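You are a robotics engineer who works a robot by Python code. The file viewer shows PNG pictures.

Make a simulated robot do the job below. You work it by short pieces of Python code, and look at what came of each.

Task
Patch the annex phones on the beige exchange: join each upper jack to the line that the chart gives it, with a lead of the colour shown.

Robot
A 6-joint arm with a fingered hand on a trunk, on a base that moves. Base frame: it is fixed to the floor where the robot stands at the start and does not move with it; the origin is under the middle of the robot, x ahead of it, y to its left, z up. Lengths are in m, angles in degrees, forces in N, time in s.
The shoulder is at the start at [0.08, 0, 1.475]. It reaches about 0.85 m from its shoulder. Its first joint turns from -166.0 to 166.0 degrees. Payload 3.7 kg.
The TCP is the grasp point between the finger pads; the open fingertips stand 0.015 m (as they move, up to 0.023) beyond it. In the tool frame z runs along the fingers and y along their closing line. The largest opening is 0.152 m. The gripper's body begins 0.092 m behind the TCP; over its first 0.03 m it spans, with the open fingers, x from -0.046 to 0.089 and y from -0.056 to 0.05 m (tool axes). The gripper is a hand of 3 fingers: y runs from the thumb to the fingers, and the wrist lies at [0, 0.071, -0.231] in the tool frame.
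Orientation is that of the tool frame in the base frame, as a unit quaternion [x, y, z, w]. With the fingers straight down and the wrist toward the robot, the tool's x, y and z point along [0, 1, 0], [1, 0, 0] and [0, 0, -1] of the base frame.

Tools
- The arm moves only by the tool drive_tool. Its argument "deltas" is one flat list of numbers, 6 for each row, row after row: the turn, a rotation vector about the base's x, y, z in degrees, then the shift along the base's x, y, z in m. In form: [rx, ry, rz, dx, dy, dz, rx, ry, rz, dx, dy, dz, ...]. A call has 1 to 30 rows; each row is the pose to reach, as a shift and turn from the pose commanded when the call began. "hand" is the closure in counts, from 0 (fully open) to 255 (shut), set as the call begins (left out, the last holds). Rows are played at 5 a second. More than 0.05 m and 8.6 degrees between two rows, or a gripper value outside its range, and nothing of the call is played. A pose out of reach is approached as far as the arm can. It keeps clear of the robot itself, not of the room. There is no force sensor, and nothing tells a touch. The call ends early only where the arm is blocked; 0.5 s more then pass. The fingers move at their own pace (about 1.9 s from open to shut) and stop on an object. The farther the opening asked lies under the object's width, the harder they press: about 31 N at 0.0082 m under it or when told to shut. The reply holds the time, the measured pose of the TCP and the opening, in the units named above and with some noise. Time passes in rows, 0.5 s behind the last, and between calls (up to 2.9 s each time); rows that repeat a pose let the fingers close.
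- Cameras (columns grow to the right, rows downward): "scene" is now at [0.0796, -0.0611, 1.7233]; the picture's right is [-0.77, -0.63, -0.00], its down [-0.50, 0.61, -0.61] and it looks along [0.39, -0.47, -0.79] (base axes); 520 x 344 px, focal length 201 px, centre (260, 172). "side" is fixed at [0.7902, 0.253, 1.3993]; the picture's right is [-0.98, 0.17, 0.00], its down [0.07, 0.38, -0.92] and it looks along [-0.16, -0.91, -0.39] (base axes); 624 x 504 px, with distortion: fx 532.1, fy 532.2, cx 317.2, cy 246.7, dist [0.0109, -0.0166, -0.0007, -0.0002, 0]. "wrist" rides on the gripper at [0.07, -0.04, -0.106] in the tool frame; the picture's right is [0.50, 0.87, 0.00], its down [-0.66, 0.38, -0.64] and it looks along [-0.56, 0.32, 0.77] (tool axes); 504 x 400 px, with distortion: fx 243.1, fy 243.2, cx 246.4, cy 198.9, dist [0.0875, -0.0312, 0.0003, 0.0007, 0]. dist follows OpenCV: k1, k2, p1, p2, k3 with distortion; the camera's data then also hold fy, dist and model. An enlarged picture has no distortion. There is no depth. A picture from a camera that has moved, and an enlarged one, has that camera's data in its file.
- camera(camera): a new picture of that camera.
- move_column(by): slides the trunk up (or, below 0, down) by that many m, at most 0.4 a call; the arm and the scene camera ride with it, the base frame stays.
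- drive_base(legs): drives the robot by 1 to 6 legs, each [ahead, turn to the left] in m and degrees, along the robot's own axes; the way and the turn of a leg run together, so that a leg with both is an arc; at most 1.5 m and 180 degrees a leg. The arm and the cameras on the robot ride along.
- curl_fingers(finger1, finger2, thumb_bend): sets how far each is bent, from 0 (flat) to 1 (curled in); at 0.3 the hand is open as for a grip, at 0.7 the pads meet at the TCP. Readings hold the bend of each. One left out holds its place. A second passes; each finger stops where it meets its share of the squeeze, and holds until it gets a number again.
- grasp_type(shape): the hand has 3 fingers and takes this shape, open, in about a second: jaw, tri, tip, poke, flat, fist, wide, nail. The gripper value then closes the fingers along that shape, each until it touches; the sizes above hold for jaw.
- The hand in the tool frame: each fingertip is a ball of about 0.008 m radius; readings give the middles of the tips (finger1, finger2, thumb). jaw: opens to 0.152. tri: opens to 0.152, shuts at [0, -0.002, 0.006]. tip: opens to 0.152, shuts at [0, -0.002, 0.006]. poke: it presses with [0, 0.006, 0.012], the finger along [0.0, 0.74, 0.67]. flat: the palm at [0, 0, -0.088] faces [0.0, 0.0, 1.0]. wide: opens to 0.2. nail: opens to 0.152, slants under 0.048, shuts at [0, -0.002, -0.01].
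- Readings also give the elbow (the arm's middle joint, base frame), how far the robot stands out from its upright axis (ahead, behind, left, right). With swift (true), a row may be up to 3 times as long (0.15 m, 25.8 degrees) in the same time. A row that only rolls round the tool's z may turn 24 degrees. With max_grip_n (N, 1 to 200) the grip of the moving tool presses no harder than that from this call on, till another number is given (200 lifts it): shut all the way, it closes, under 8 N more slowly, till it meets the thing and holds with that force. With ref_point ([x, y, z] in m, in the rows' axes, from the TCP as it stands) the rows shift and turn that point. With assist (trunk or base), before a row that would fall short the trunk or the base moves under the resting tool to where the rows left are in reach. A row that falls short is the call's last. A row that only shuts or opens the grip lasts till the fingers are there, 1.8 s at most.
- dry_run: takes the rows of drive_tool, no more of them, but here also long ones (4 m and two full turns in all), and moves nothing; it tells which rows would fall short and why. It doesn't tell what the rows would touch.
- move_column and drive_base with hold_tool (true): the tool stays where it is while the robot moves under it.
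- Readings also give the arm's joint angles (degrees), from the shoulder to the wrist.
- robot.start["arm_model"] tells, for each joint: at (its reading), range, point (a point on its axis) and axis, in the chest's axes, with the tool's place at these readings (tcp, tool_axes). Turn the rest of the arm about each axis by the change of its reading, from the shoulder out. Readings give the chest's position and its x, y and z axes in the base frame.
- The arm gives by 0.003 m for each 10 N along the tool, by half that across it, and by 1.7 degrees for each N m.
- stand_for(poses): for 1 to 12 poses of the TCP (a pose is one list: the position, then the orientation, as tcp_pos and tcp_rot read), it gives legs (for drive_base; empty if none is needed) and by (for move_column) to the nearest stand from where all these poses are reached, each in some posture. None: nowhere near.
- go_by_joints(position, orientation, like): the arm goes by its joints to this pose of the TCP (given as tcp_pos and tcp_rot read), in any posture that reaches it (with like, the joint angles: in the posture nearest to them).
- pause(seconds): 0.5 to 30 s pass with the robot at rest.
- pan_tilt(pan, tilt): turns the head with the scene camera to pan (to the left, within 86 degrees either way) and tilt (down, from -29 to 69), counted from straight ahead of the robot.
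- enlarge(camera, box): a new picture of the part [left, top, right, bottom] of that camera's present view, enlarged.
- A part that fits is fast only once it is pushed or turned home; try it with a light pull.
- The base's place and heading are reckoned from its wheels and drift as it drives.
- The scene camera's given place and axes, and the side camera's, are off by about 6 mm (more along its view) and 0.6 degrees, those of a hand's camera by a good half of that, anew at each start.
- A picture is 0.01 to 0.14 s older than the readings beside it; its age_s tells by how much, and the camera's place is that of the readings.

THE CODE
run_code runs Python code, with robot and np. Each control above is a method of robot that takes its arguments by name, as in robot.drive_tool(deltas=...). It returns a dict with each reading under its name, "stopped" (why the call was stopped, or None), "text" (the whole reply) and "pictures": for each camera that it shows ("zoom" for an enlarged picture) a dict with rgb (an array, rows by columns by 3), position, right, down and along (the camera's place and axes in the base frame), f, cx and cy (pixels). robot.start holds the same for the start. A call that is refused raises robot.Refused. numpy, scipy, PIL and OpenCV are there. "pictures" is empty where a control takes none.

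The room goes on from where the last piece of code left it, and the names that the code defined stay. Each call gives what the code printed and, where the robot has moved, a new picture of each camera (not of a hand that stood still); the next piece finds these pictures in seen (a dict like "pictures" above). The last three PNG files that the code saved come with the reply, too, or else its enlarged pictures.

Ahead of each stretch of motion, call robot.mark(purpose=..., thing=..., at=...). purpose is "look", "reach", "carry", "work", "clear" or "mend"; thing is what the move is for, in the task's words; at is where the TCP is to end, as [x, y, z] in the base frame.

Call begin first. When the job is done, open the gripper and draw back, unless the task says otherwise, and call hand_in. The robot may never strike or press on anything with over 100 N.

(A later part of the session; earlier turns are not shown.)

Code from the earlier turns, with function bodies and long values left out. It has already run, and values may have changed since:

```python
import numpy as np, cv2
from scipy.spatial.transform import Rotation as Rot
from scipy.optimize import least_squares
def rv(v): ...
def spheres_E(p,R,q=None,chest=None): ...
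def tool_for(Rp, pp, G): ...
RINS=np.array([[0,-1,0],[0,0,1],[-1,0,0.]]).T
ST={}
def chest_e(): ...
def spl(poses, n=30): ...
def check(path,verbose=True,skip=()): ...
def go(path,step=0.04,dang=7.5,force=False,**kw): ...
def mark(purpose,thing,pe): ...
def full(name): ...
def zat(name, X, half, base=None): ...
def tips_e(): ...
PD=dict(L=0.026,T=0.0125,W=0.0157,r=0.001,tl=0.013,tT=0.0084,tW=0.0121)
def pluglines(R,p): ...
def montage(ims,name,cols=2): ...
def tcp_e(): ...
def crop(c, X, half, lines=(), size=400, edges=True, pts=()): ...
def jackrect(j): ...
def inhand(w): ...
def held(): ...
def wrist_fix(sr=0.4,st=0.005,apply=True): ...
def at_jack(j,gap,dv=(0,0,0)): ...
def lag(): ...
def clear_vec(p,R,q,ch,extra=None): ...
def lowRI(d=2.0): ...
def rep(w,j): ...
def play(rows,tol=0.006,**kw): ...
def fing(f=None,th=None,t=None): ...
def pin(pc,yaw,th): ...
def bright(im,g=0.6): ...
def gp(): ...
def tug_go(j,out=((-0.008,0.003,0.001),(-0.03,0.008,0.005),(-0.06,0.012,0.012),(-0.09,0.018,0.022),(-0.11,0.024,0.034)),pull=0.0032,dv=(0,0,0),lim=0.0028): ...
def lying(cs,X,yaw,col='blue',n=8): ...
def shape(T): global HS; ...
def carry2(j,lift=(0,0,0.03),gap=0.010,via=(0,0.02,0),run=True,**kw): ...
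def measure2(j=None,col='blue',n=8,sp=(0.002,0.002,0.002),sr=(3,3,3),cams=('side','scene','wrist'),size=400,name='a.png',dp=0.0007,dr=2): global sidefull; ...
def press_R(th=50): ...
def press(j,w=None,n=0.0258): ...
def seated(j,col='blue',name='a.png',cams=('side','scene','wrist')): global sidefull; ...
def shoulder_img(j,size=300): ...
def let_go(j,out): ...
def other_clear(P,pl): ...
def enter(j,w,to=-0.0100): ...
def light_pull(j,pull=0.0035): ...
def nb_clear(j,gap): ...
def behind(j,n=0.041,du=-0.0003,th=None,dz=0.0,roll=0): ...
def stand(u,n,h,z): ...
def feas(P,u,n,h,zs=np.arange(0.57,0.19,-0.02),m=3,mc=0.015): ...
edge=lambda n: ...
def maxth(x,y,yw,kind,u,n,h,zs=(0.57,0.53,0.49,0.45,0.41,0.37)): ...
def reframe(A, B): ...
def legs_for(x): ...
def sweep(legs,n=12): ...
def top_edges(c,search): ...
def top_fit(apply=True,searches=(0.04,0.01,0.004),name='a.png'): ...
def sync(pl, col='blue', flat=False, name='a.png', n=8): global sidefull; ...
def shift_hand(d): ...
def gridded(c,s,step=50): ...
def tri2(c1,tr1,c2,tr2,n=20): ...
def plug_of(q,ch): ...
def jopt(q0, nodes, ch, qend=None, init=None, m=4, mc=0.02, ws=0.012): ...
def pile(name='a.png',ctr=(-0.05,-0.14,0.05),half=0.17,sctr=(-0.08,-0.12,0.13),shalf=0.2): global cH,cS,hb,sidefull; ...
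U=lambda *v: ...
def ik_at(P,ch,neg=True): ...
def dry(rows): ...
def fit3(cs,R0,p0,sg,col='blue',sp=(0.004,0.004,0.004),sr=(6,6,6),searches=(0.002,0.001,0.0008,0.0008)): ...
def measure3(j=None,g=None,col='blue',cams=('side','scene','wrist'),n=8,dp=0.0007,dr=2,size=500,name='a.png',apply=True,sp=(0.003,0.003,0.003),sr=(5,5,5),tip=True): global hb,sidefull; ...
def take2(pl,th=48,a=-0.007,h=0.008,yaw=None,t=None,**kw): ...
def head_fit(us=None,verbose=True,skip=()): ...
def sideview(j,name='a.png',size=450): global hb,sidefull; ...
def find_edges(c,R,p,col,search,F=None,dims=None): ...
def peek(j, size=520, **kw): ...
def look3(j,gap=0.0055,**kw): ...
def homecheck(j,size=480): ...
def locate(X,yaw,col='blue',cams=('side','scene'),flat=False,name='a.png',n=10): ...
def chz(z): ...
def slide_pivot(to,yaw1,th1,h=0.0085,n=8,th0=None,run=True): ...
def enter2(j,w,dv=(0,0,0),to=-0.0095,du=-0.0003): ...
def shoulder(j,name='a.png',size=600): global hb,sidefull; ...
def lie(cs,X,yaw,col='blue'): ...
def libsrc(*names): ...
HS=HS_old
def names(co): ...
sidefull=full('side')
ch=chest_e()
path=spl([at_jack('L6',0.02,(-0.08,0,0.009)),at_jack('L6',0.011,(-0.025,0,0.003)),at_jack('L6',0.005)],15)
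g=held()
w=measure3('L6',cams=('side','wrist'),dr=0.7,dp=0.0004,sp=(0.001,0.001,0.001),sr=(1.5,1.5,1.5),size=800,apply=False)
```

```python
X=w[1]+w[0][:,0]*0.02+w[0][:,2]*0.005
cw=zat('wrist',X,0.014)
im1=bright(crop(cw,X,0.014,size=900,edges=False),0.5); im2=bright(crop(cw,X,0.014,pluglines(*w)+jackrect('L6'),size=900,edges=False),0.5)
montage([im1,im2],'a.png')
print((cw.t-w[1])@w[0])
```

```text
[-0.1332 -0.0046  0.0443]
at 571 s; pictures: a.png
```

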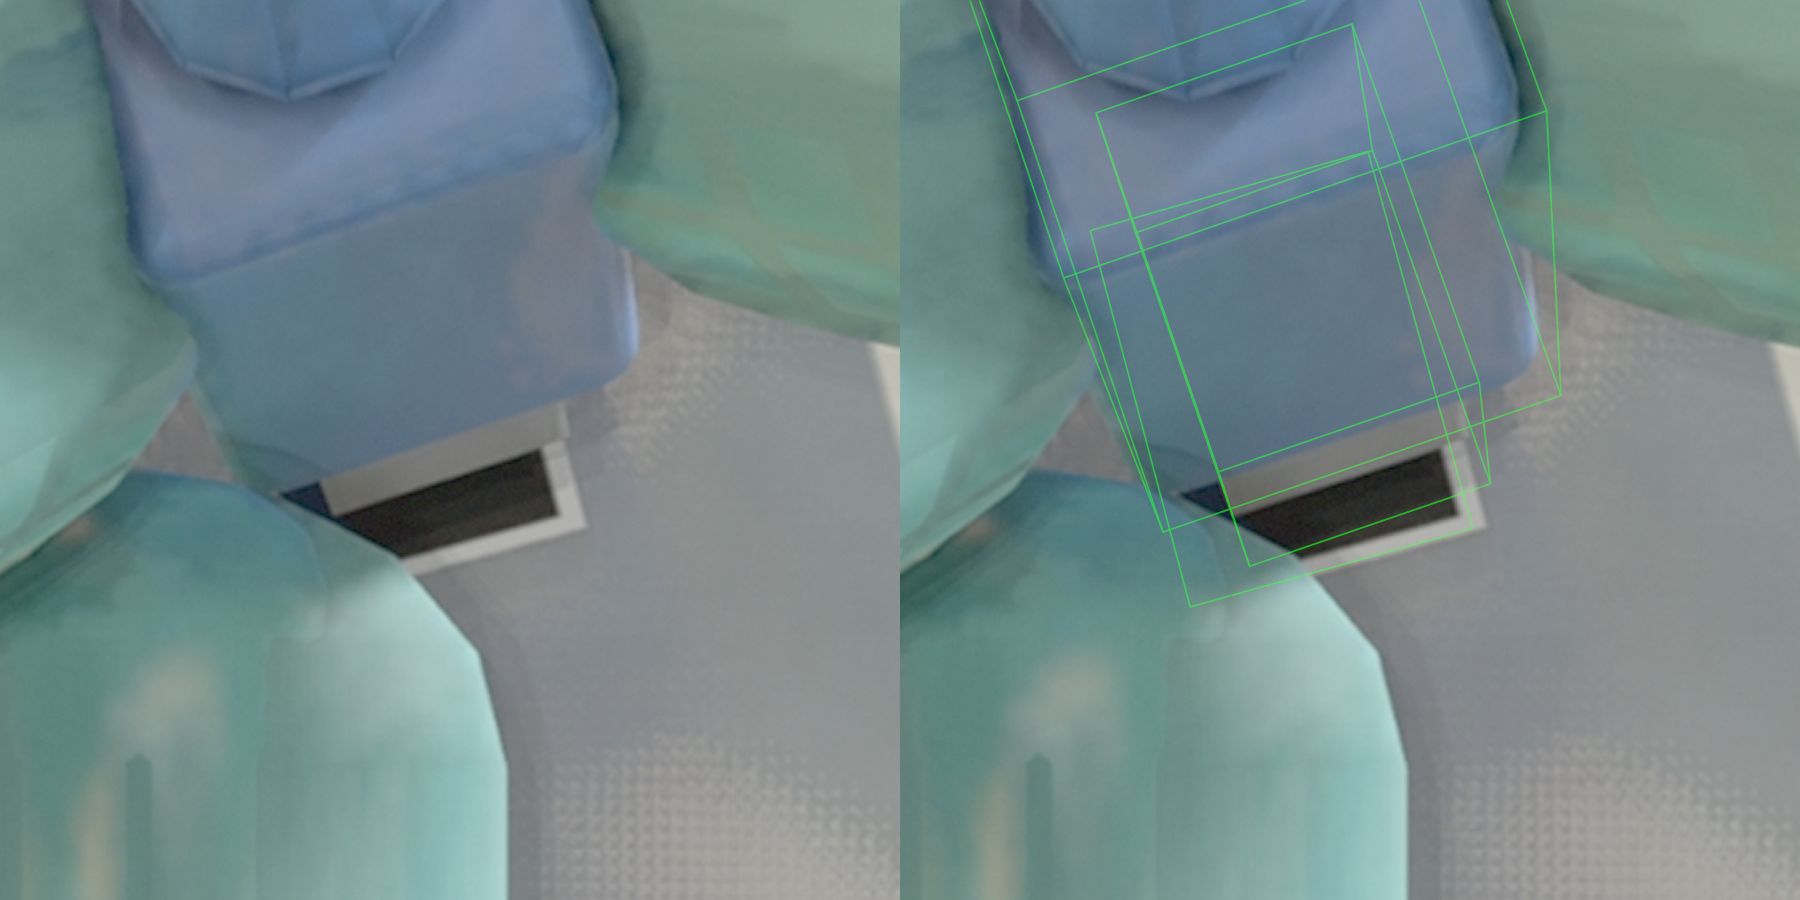

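```python
inhand(w); p,R=tcp_e()
def nose(j,w,name='a.png',gam=0.5,half=0.012):
    X=w[1]+w[0][:,0]*0.022+w[0][:,2]*0.004
    cw=zat('wrist',X,0.014); im1=bright(crop(cw,X,half,size=900,edges=False),gam); im2=bright(crop(cw,X,half,pluglines(*w)+jackrect(j),size=900,edges=False),gam)
    montage([im1,im2],name); print('px/mm',round(450/half/1e3,1),'camera in plug',((cw.t-w[1])@w[0]).round(4)); return cw
mark('work',ST['what']+' into jack L6',at_jack('L6',-0.007)[0])
play([(p+[0.0004,-0.002,-0.0009],R),(p+[0.0004,-0.0038,-0.0012],R)]); lag()
wrist_fix(sr=0.2,st=0.003); g=held(); rep(g,'L6')
w=measure3('L6',cams=('side','wrist'),dr=0.7,dp=0.0004,sp=(0.001,0.001,0.001),sr=(1.5,1.5,1.5),name=None,apply=False)
cw=nose('L6',w)
```

```text
lag mm [0.2 1.3 0.3] rot [0.2 0.3 0.1] tips [[0.0175, 0.0098, 0.0089], [-0.0115, 0.0069, 0.0057], [0.0002, -0.0073, 0.0064]]
face: n 11 inl 11 med 0.53 rot [0.18 0.18 0.05] shift mm [-0.29  0.93  0.23]
   tip-jack [-0.95  3.11 -0.32] angles [-1.9 -0.6  0. ]
score 30.4 n [17, 17] med 0.4 offsets [[0.0, -0.0, 0.0], [-0.5, 0.2, -0.0]]
   tip-jack [-0.72  2.65 -0.51] angles [-1.8 -0.9  0. ]
   pinch in plug [[-8.1, 12.3, 2.9], [-7.5, -12.1, 1.3]]
px/mm 37.5 camera in plug [-0.1335 -0.0043  0.0454]
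at 572 s; pictures: scene, wrist, side, a.png
```

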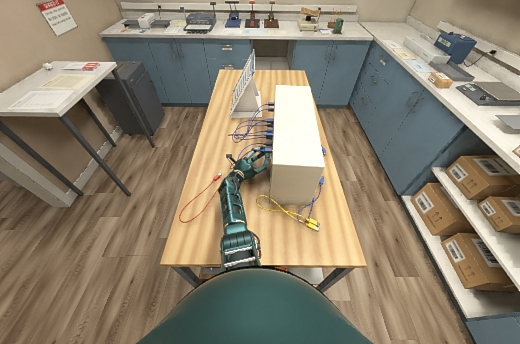

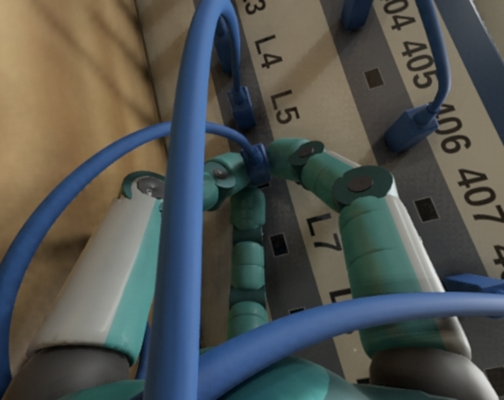

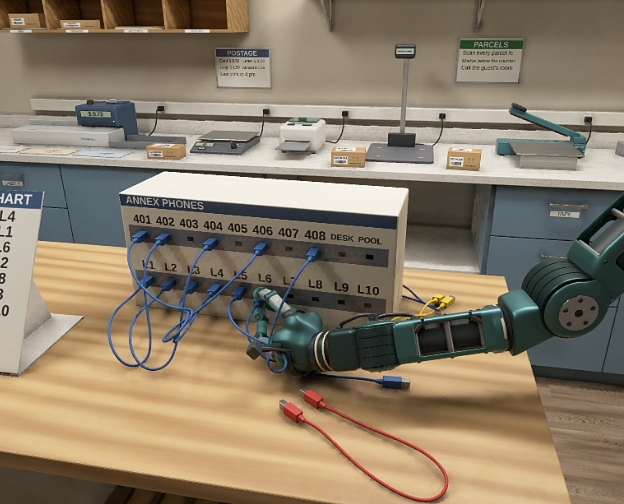

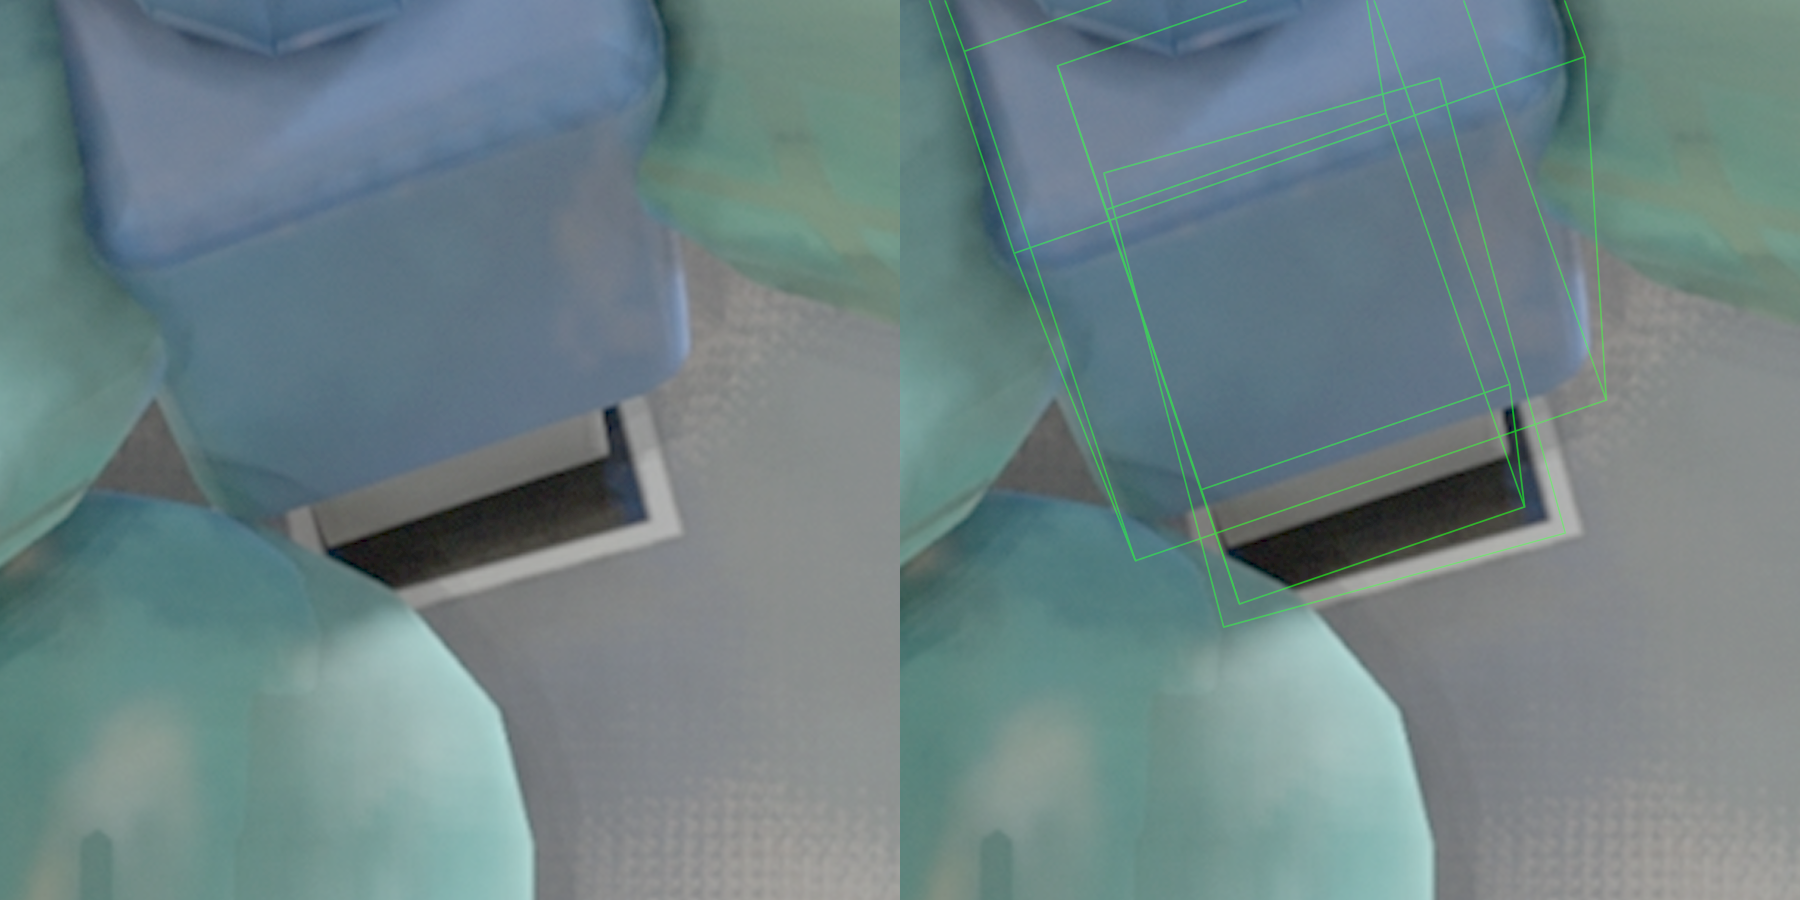

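```python
ok=enter2('L6',w,dv=(-0.00102,0,-0.00016),to=-0.0085); print(ok)
w=peek('L6',cams=('side','wrist'),name=None); cw=nose('L6',w,half=0.014)
```

```text
lag mm [ 1.2  2.8 -0.7] rot [-0.1  0.   0.2] tips [[0.0175, 0.0098, 0.0089], [-0.0115, 0.0069, 0.0057], [0.0002, -0.0094, 0.0062]]
held back mm 2.6
False
face: n 9 inl 9 med 0.34 rot [-0.12  0.    0.  ] shift mm [ 1.02 -1.69 -0.36]
score 31.9 n [21, 19] med 0.63 offsets [[0.0, 0.0, -0.0], [-0.3, -0.5, 0.7]]
   tip-jack [-1.34 -0.55  0.41] angles [ 5.2 -3.9  2.8]
   pinch in plug [[-4.6, 14.2, 1.8], [-6.4, -11.7, 2.5]]
   actual-cmd [0.75 0.59 0.61]
px/mm 32.1 camera in plug [-0.1273  0.0086  0.0531]
at 573 s; pictures: scene, wrist, side, a.png
```

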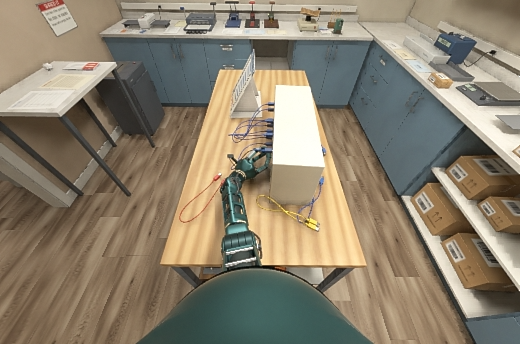

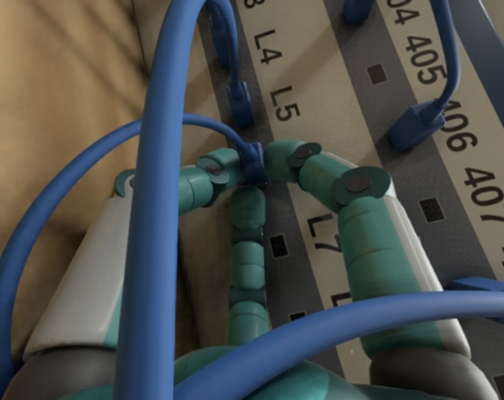

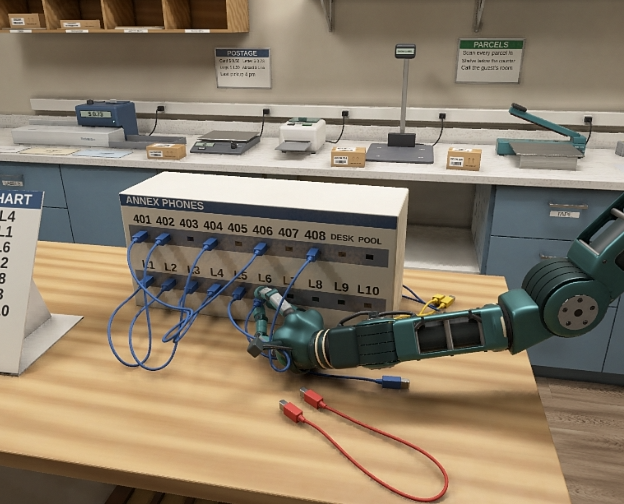

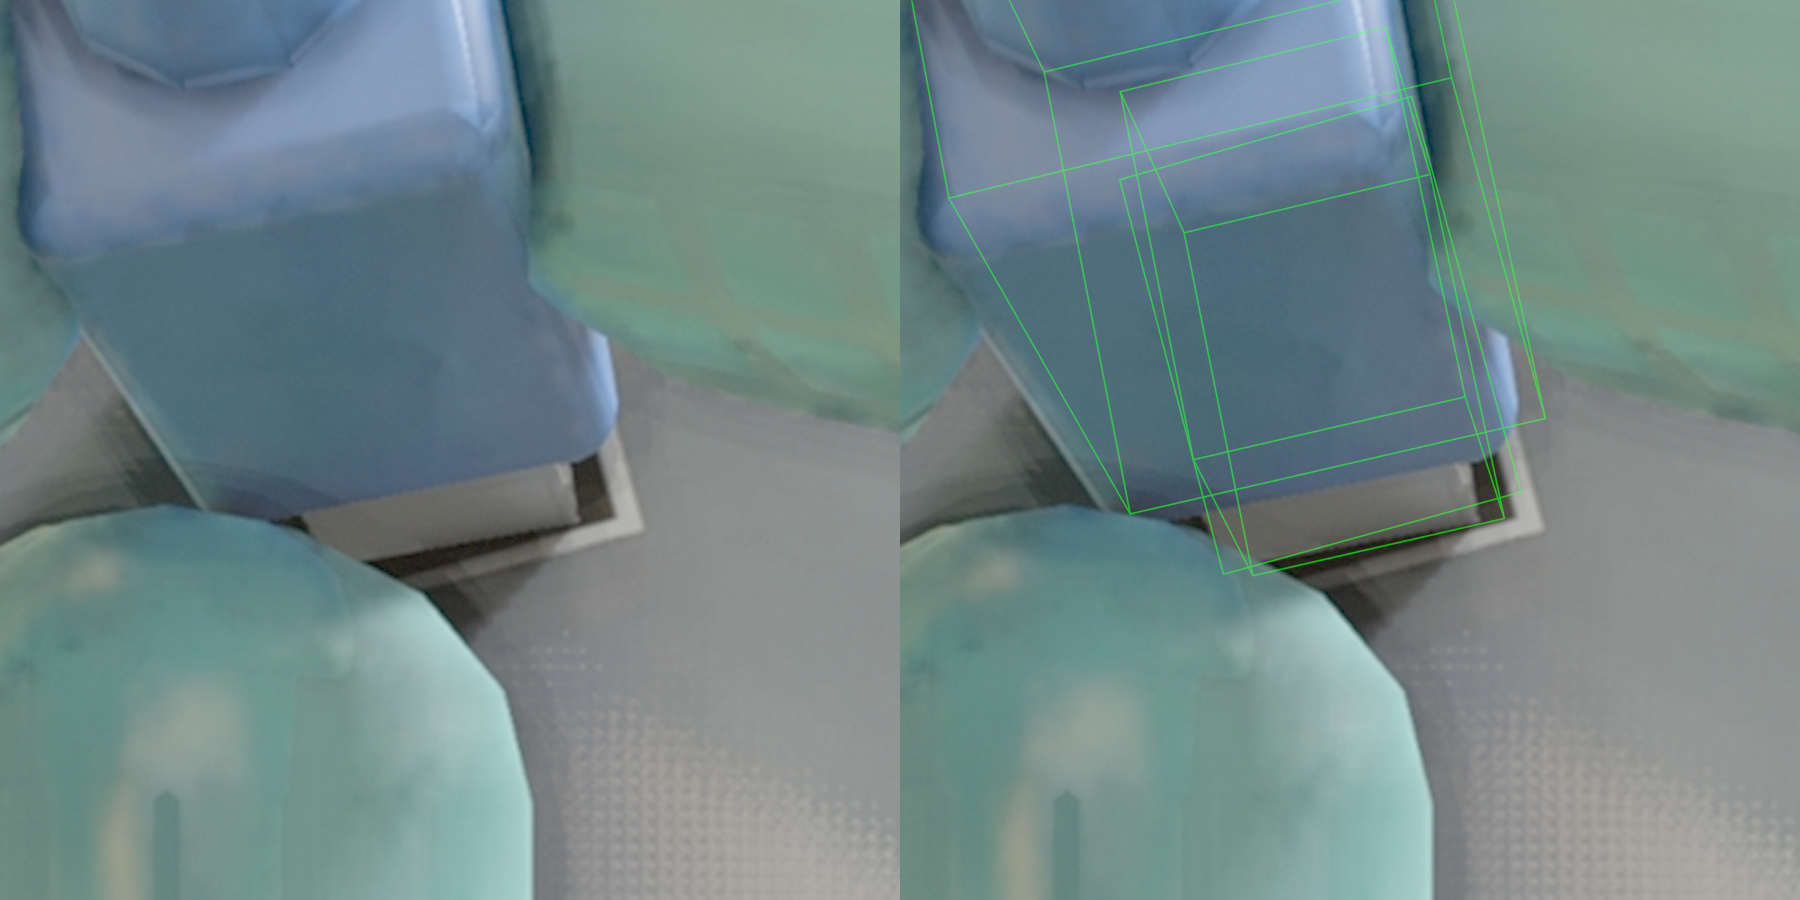

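```python
mark('mend',ST['what']+' into jack L6',at_jack('L6',-0.007)[0])
p,R=tcp_e(); play([(p+[0,0.0055,0.0003],R)]); fing(f=0.76,th=0.705); lag(); print(ST['r']['bend'])
wrist_fix(sr=0.2,st=0.003); g=held()
Rg=g[0]@rv(np.radians([4,-2,2])); pc=tips_e()[[0,2]].mean(0)
w=measure3('L6',(Rg,pc+Rg@[0.0058,0,-0.002]),cams=('side','wrist'),dr=2,dp=0.0006,n=12,sp=(0.001,0.001,0.001),sr=(4,4,4),name='b.png',size=700,apply=False)
cw=nose('L6',w,half=0.014)
```

```text
lag mm [ 1.2 -1.9 -1. ] rot [-0.4  0.2  0.2] tips [[0.0163, 0.0086, 0.0076], [-0.0115, 0.0069, 0.0057], [0.0, -0.0105, 0.0066]]
[0.64, 0.67, 0.69]
face: n 9 inl 9 med 0.24 rot [-0.25 -0.04  0.09] shift mm [ 0.79 -2.27 -0.79]
score 25.9 n [15, 15] med 0.25 offsets [[-0.1, -0.0, -0.0], [-0.3, -0.3, 1.5]]
   tip-jack [ 4.02  3.16 -5.71] angles [30.9  1.8 -2.4]
   pinch in plug [[-5.9, 15.9, -2.9], [-4.9, -7.2, 7.0]]
px/mm 32.1 camera in plug [-0.1322  0.0184  0.0366]
at 575 s; pictures: scene, wrist, side, b.png, a.png
```

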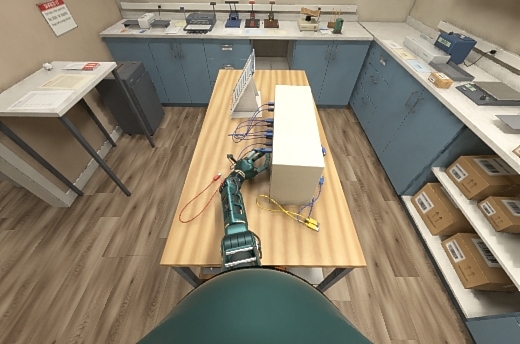

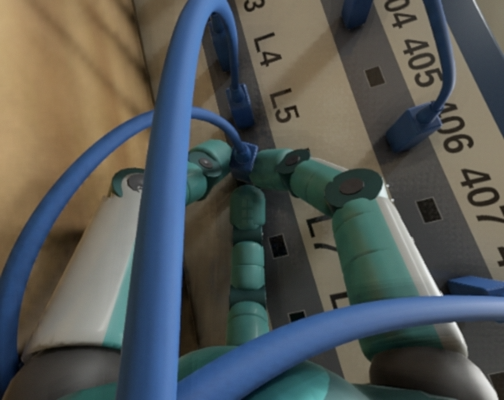

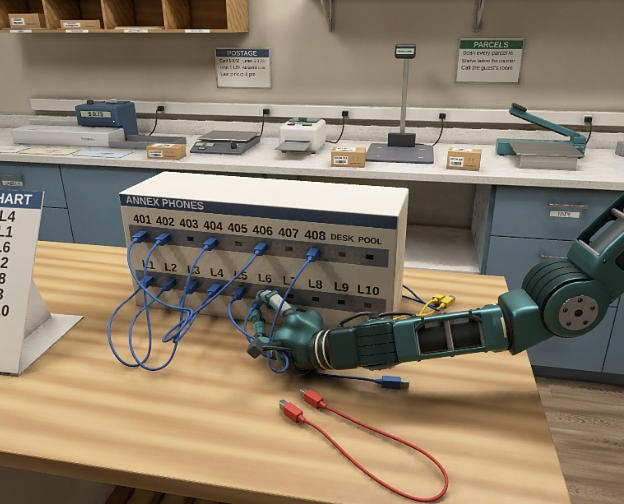

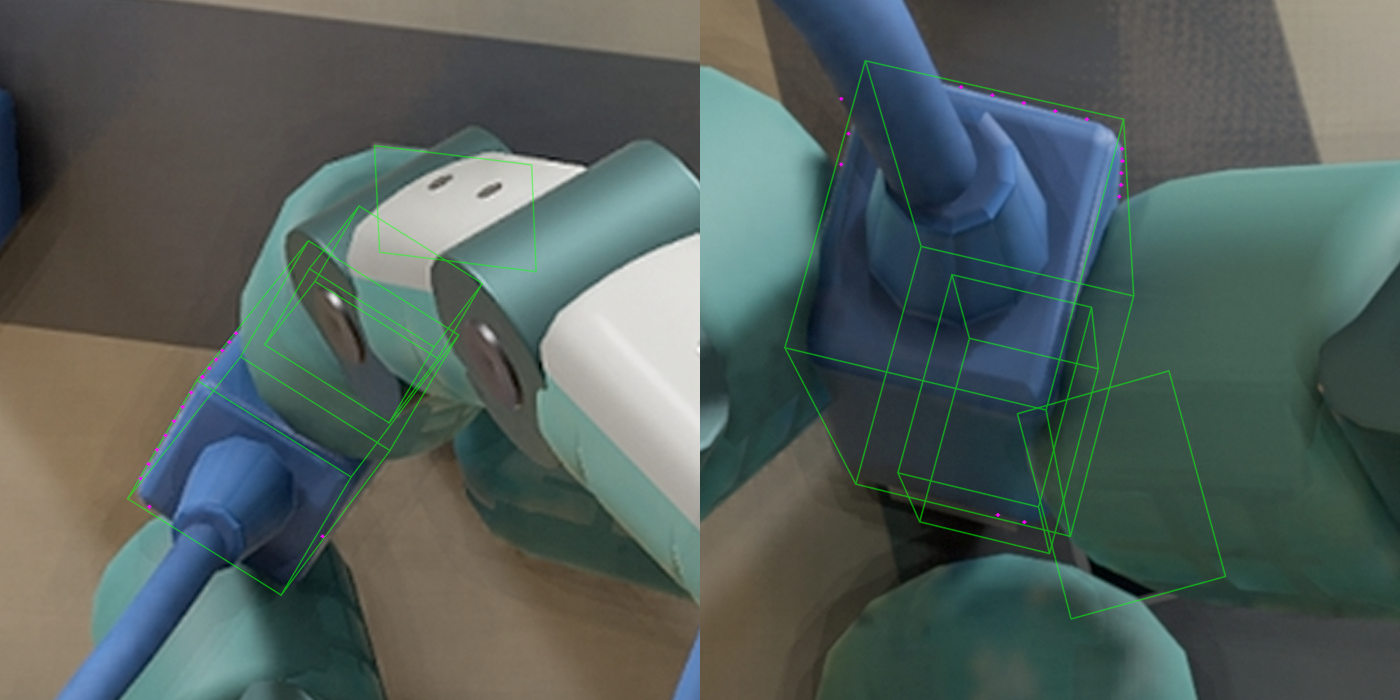

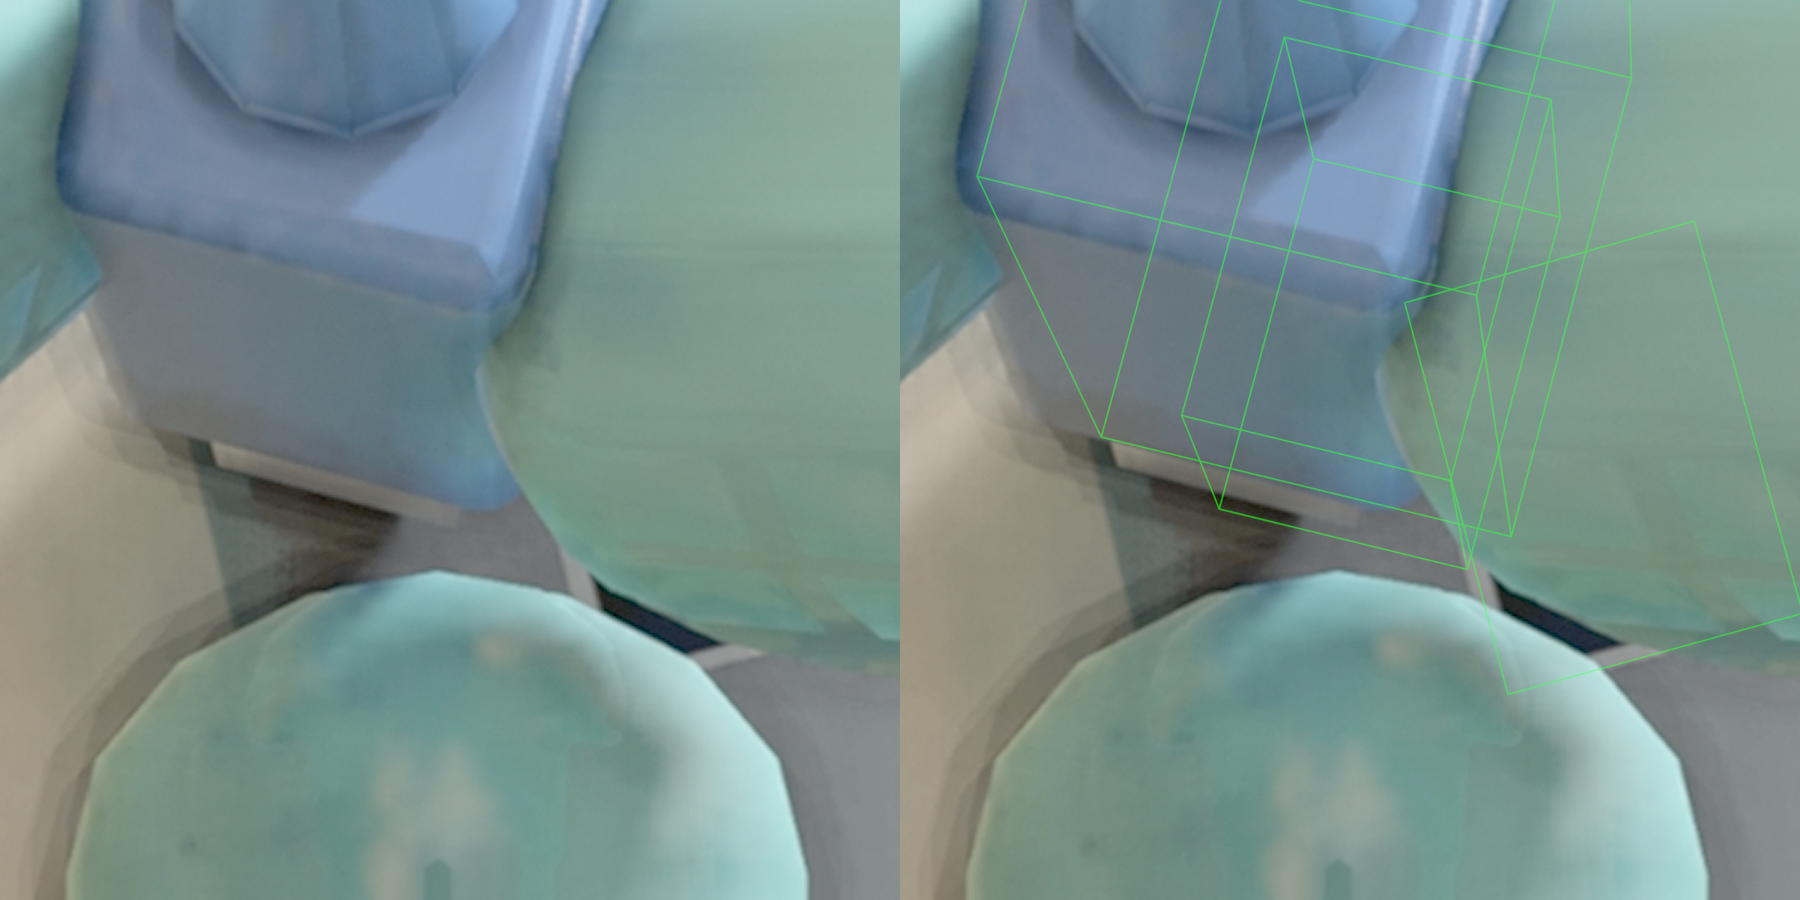

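```python
w=measure3('L6',w,cams=('side','wrist'),dr=2,dp=0.0006,n=12,sp=(0.002,0.002,0.002),sr=(5,5,5),name='b.png',size=700,apply=False)
Gk=ST['G']; inhand(w); ST['RI']=RINS; ch=chest_e()
for gap in (0.008,0.0,-0.006):
    P=at_jack('L6',gap); q=ik_at(P,ch); print(gap,None if q is None else q.round(),(clear_vec(*P,q,ch)*1e3).round())
```

```text
score 31.4 n [23, 12] med 0.46 offsets [[-0.1, -0.0, 0.0], [0.2, 0.3, 0.0]]
   tip-jack [ 7.92  4.27 -7.98] angles [35.2  6.3 -4.9]
   pinch in plug [[-6.1, 17.7, -4.1], [-4.4, -4.4, 7.6]]
0.008 [-14.  44.  51. -30. -70.  80.] [ 25.  17. 334.  28. -16.]
0.0 [-13.  43.  53. -29. -70.  79.] [ 25.   9. 335.  28. -13.]
-0.006 [-13.  43.  53. -29. -70.  78.] [ 25.   3. 336.  28. -11.]
at 575 s; pictures: b.png
```

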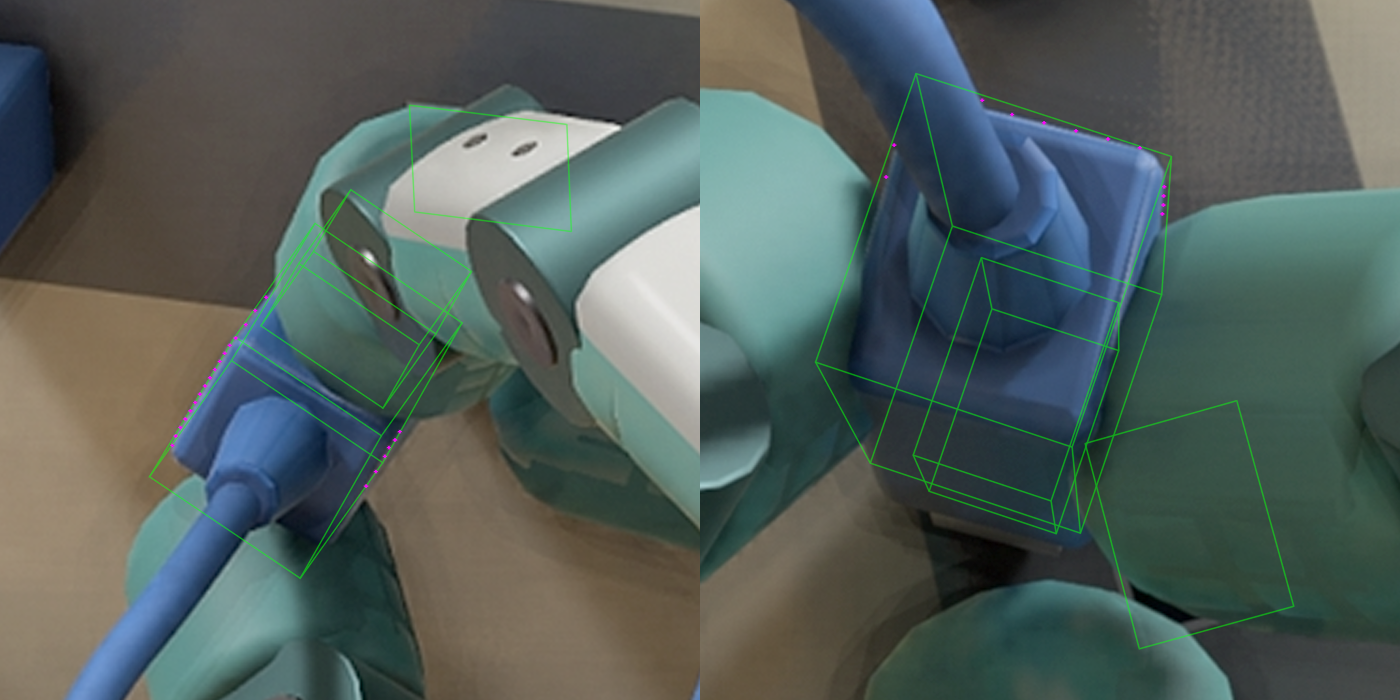

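```python
class View:
    def __init__(s,c,X,half,size=900):
        s.c=c; s.X=np.array(X,float); s.half=half; s.size=size; s.uv=c.proj(s.X)[0]; s.k=size/2/(half*c.f/c.depth(s.X)[0])
    def img(s,lines=(),gam=0.55,pts=()): return bright(crop(s.c,s.X,s.half,lines,size=s.size,edges=False,pts=pts),gam)
    def proj(s,P): return (s.c.proj(np.atleast_2d(P))-s.uv)*s.k+s.size/2
def edgefit(obs,R0,p0,sp=0.003,sr=8,offs=None,verbose=True):
    # obs: (view, edge name or point name, pixel). edges: two corner codes, e.g. '-+-,-++' (a,t,w signs); 'T' prefix: the metal tip
    def cor(code):
        if code[0]=='T': s=[1 if x=='+' else -1 for x in code[1:]]; return np.array([PD['L']/2+(PD['tl']-0.0015 if s[0]>0 else 0),s[1]*PD['tT']/2,s[2]*PD['tW']/2])
        s=[1 if x=='+' else -1 for x in code]; return np.array(s)*(np.array([PD['L'],PD['T'],PD['W']])/2-0.00025)
    V=list({id(o[0]):o[0] for o in obs}.values()); offs=offs or [0.0003]*len(V)
    def res(x):
        R=R0@rv(x[:3]); p=p0+x[3:6]; o=[]
        for v,code,px in obs:
            k=[id(z) for z in V].index(id(v)); C=np.array([cor(c) for c in code.split(',')])@R.T+p-x[6+3*k:9+3*k]; uv=v.proj(C); mm=v.size/2/v.half*0.00015
            if len(C)==1: o+=list((uv[0]-px)/mm)
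            else: d=uv[1]-uv[0]; d/=np.linalg.norm(d); o.append(((px-uv[0])@[-d[1],d[0]])/mm)
        return np.r_[o,x[:3]/np.radians(sr),x[3:6]/sp,x[6:]/np.repeat(offs,3)]
    sol=least_squares(res,np.zeros(6+3*len(V)),x_scale=np.r_[[0.02]*3,[0.001]*(3+3*len(V))]); x=sol.x; n=len(sol.fun)-len(x)
    if verbose: print('res (0.15 mm)',sol.fun[:n].round(1),'offs',(x[6:]*1e3).round(1),'sd deg/mm',(np.sqrt(np.diag(np.linalg.inv(sol.jac.T@sol.jac)))[:6]*np.r_[[57.3]*3,[1e3]*3]).round(1))
    return R0@rv(x[:3]),p0+x[3:6]
X=w[1]-w[0][:,0]*0.005
vS=View(zat('side',X,0.03,sidefull),X,0.017); vW=View(zat('wrist',w[1],0.02),w[1]+w[0][:,2]*0.002,0.016)
montage([vS.img(),vW.img()],'a.png')
```

```text
at 575 s; pictures: a.png
```

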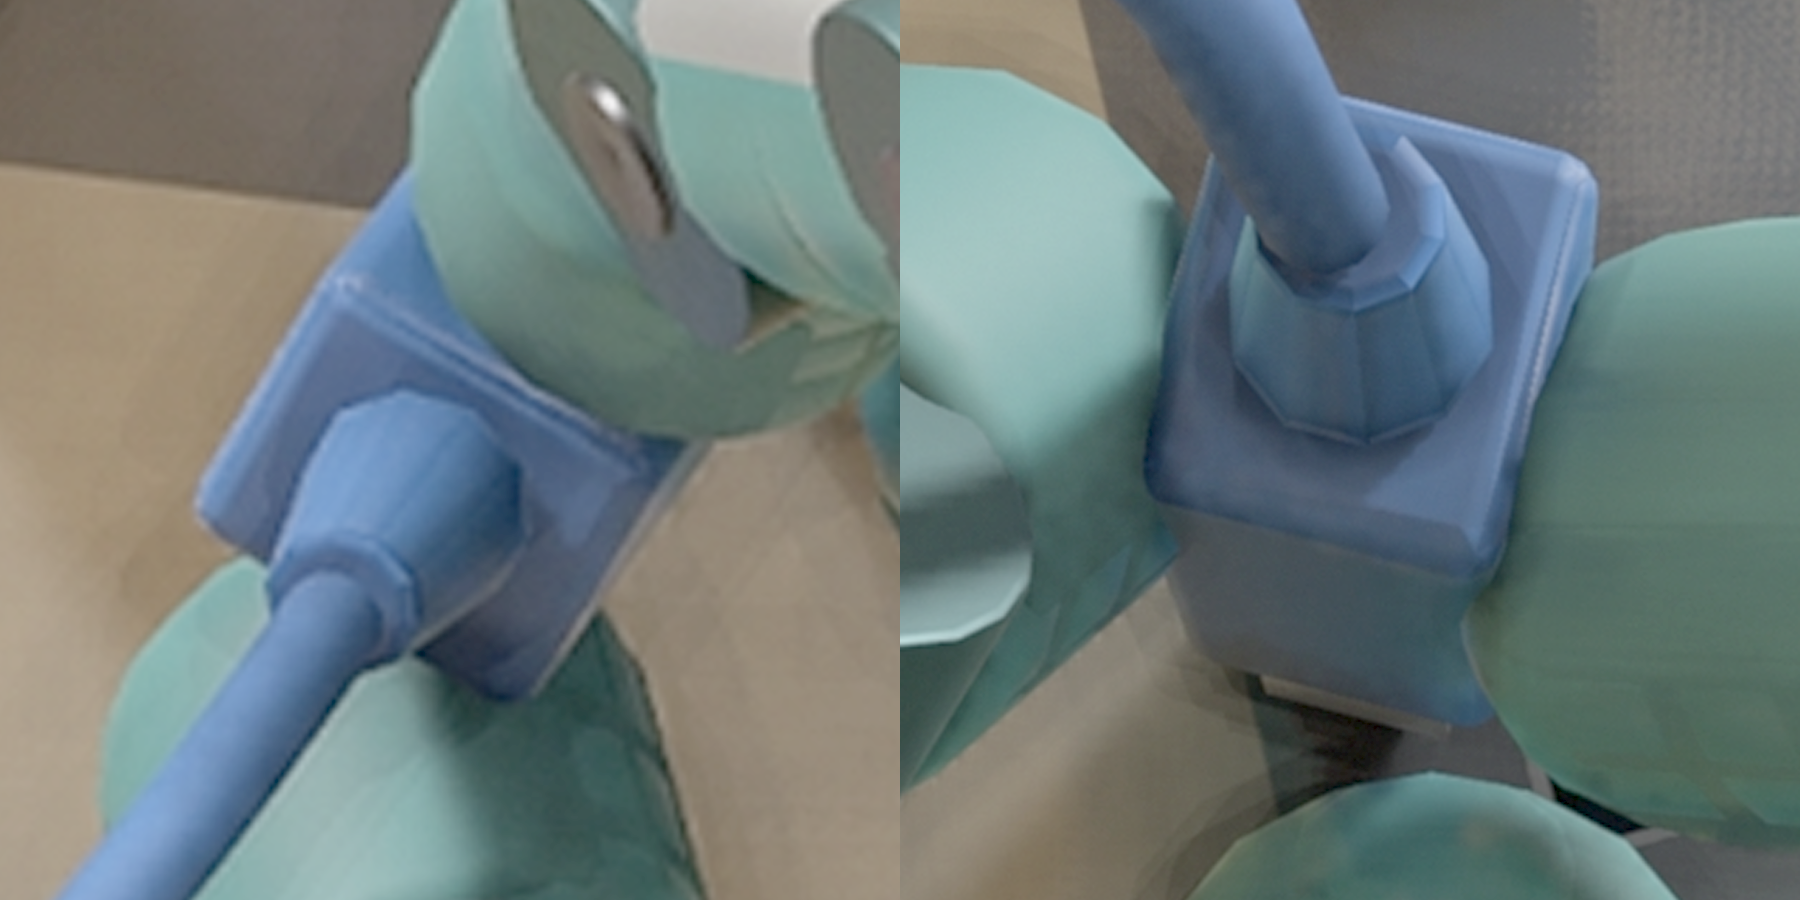

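```python
def OB(v,dx,*L): return [(v,c,np.array([x-dx,y],float)) for c,*P in L for x,y in P]
ob_=OB(vS,0,('---,-+-',(215,470),(310,305)),('-+-,++-',(345,255),(400,180)),('---,--+',(215,535),(250,553),(440,667),(480,692)),('--+,+-+',(560,660),(620,572),(700,460)))
ob_+=OB(vW,900,('---,-+-',(1370,103),(1540,146)),('---,--+',(1203,180),(1168,330),(1149,430)),('-+-,++-',(1598,205),(1594,255)),('--+,+-+',(1175,590),(1190,635)),('+-+,+++',(1230,667),(1440,722)),('--+,-++',(1225,499),(1445,550)),('T+-+,T+++',(1270,694),(1445,735)))
w=edgefit(ob_,*w,offs=[0.0003,0.0005]); rep(w,'L6')
montage([vS.img(pluglines(*w)),vW.img(pluglines(*w))],'a.png')
inhand(w); print('tips in plug',((tips_e()-w[1])@w[0]*1e3).round(1).tolist())
for gap in (0.008,0.0,-0.006):
    P=at_jack('L6',gap); q=ik_at(P,ch); print(gap,None if q is None else q.round(),(clear_vec(*P,q,ch)*1e3).round())
```

```text
res (0.15 mm) [-2.2 -1.2 -0.4 -1.2 -0.2 -0.7 -0.2  0.1  2.4  1.5  1.1 -0.4  1.   1.5  1.1 -0.3 -1.2 -1.2  0.1  0.5  0.7  2.5 -0.2  0.2 -2.2 -1.8] offs [ 0.1  0.2 -0.3 -0.2 -0.5  0.9] sd deg/mm [0.4 0.2 0.5 0.4 0.7 0.4]
   tip-jack [ 5.23  3.29 -7.55] angles [27.4  2.8 -6.6]
tips in plug [[-6.8, 16.5, -2.7], [8.6, 5.0, 17.6], [-4.7, -6.8, 6.7]]
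0.008 [-14.  39.  58. -30. -64.  79.] [ 21.  15. 335.  29.  -9.]
0.0 [-13.  38.  59. -30. -64.  78.] [ 21.   7. 336.  29. -12.]
-0.006 [-12.  38.  59. -29. -64.  77.] [ 21.   1. 337.  29. -10.]
at 575 s; pictures: a.png
```

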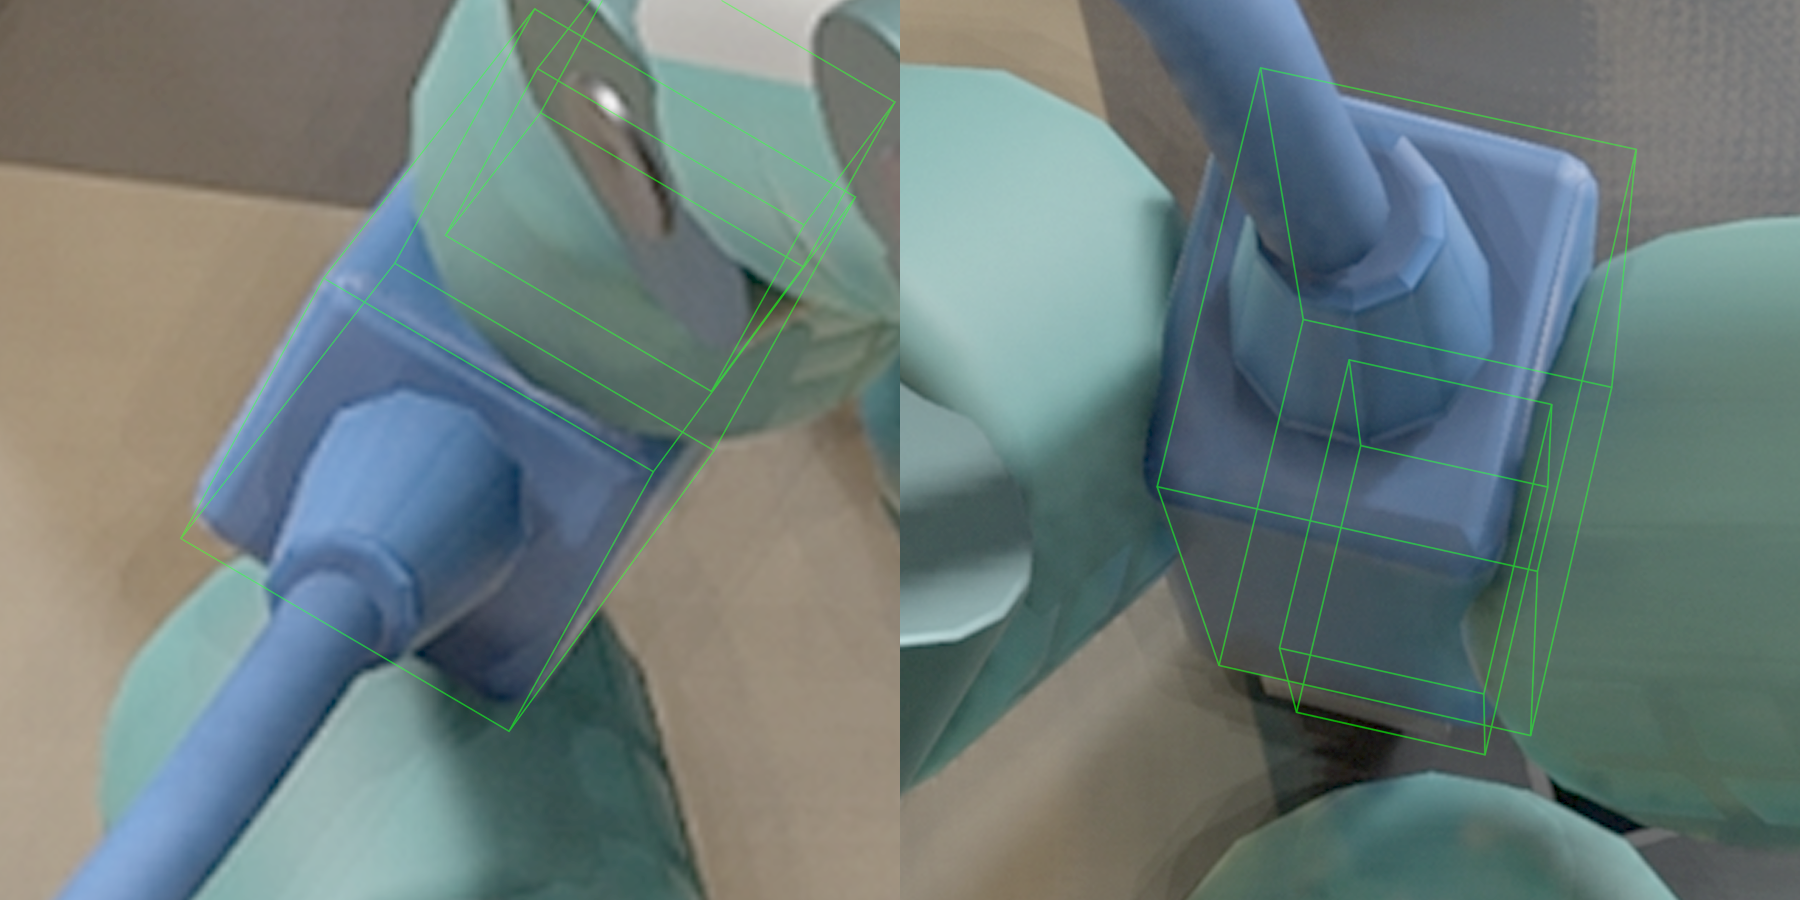

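```python
p,R=tcp_e(); ST['cmd']=(p+[-0.0002,-0.0005,0.0009],R); inhand(w)
ST['RI']=rv([0,np.radians(-1),0])@RINS
goal=at_jack('L6',0.005); g=held(); rows=[]
v=Rot.from_matrix(ST['RI']@g[0].T).as_rotvec(); gt=(goal[1]@ST['G'][0],goal[0]+goal[1]@ST['G'][1])
for s in np.linspace(0,1,7)[1:]:
    e=s*s*(3-2*s); rows.append(tool_for(rv(v*e)@g[0],g[1]+(gt[1]-g[1])*e+[0,0.003*np.sin(np.pi*s),0],ST['G']))
ok,best=check(rows)
if ok: play(rows); lag()
wrist_fix(sr=0.25,st=0.004); g=held(); rep(g,'L6'); sidefull=full('side')
X=g[1]; vS=View(zat('side',X,0.03,sidefull),X,0.02); vW=View(zat('wrist',X,0.02),X+g[0][:,2]*0.002,0.016)
montage([vS.img(pluglines(*g)),vW.img(pluglines(*g)+jackrect('L6'))],'b.png'); montage([vS.img(),vW.img()],'a.png')
```

```text
ok qmin [-14.  31.  53. -53. -63.  79.] qmax [-13.  38.  59. -31. -32. 109.] end [-13.  38.  58. -31. -63.  79.] jump 10.2 {'table': 8, 'exch': 10, 'chart': 333, 'plugs': 29}
lag mm [-1.   1.1 -1.8] rot [-0.1 -0.2  0.2] tips [[0.0037, 0.0023, 0.0037], [-0.0115, 0.0069, 0.0057], [0.0003, 0.0116, -0.0086]]
face: n 6 inl 6 med 0.54 rot [-0.13 -0.2  -0.01] shift mm [-0.55  0.61 -1.73]
   tip-jack [-0.52  5.58 -1.24] angles [ 0.2 -0.   0.1]
at 577 s; pictures: scene, wrist, side, b.png, a.png
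```

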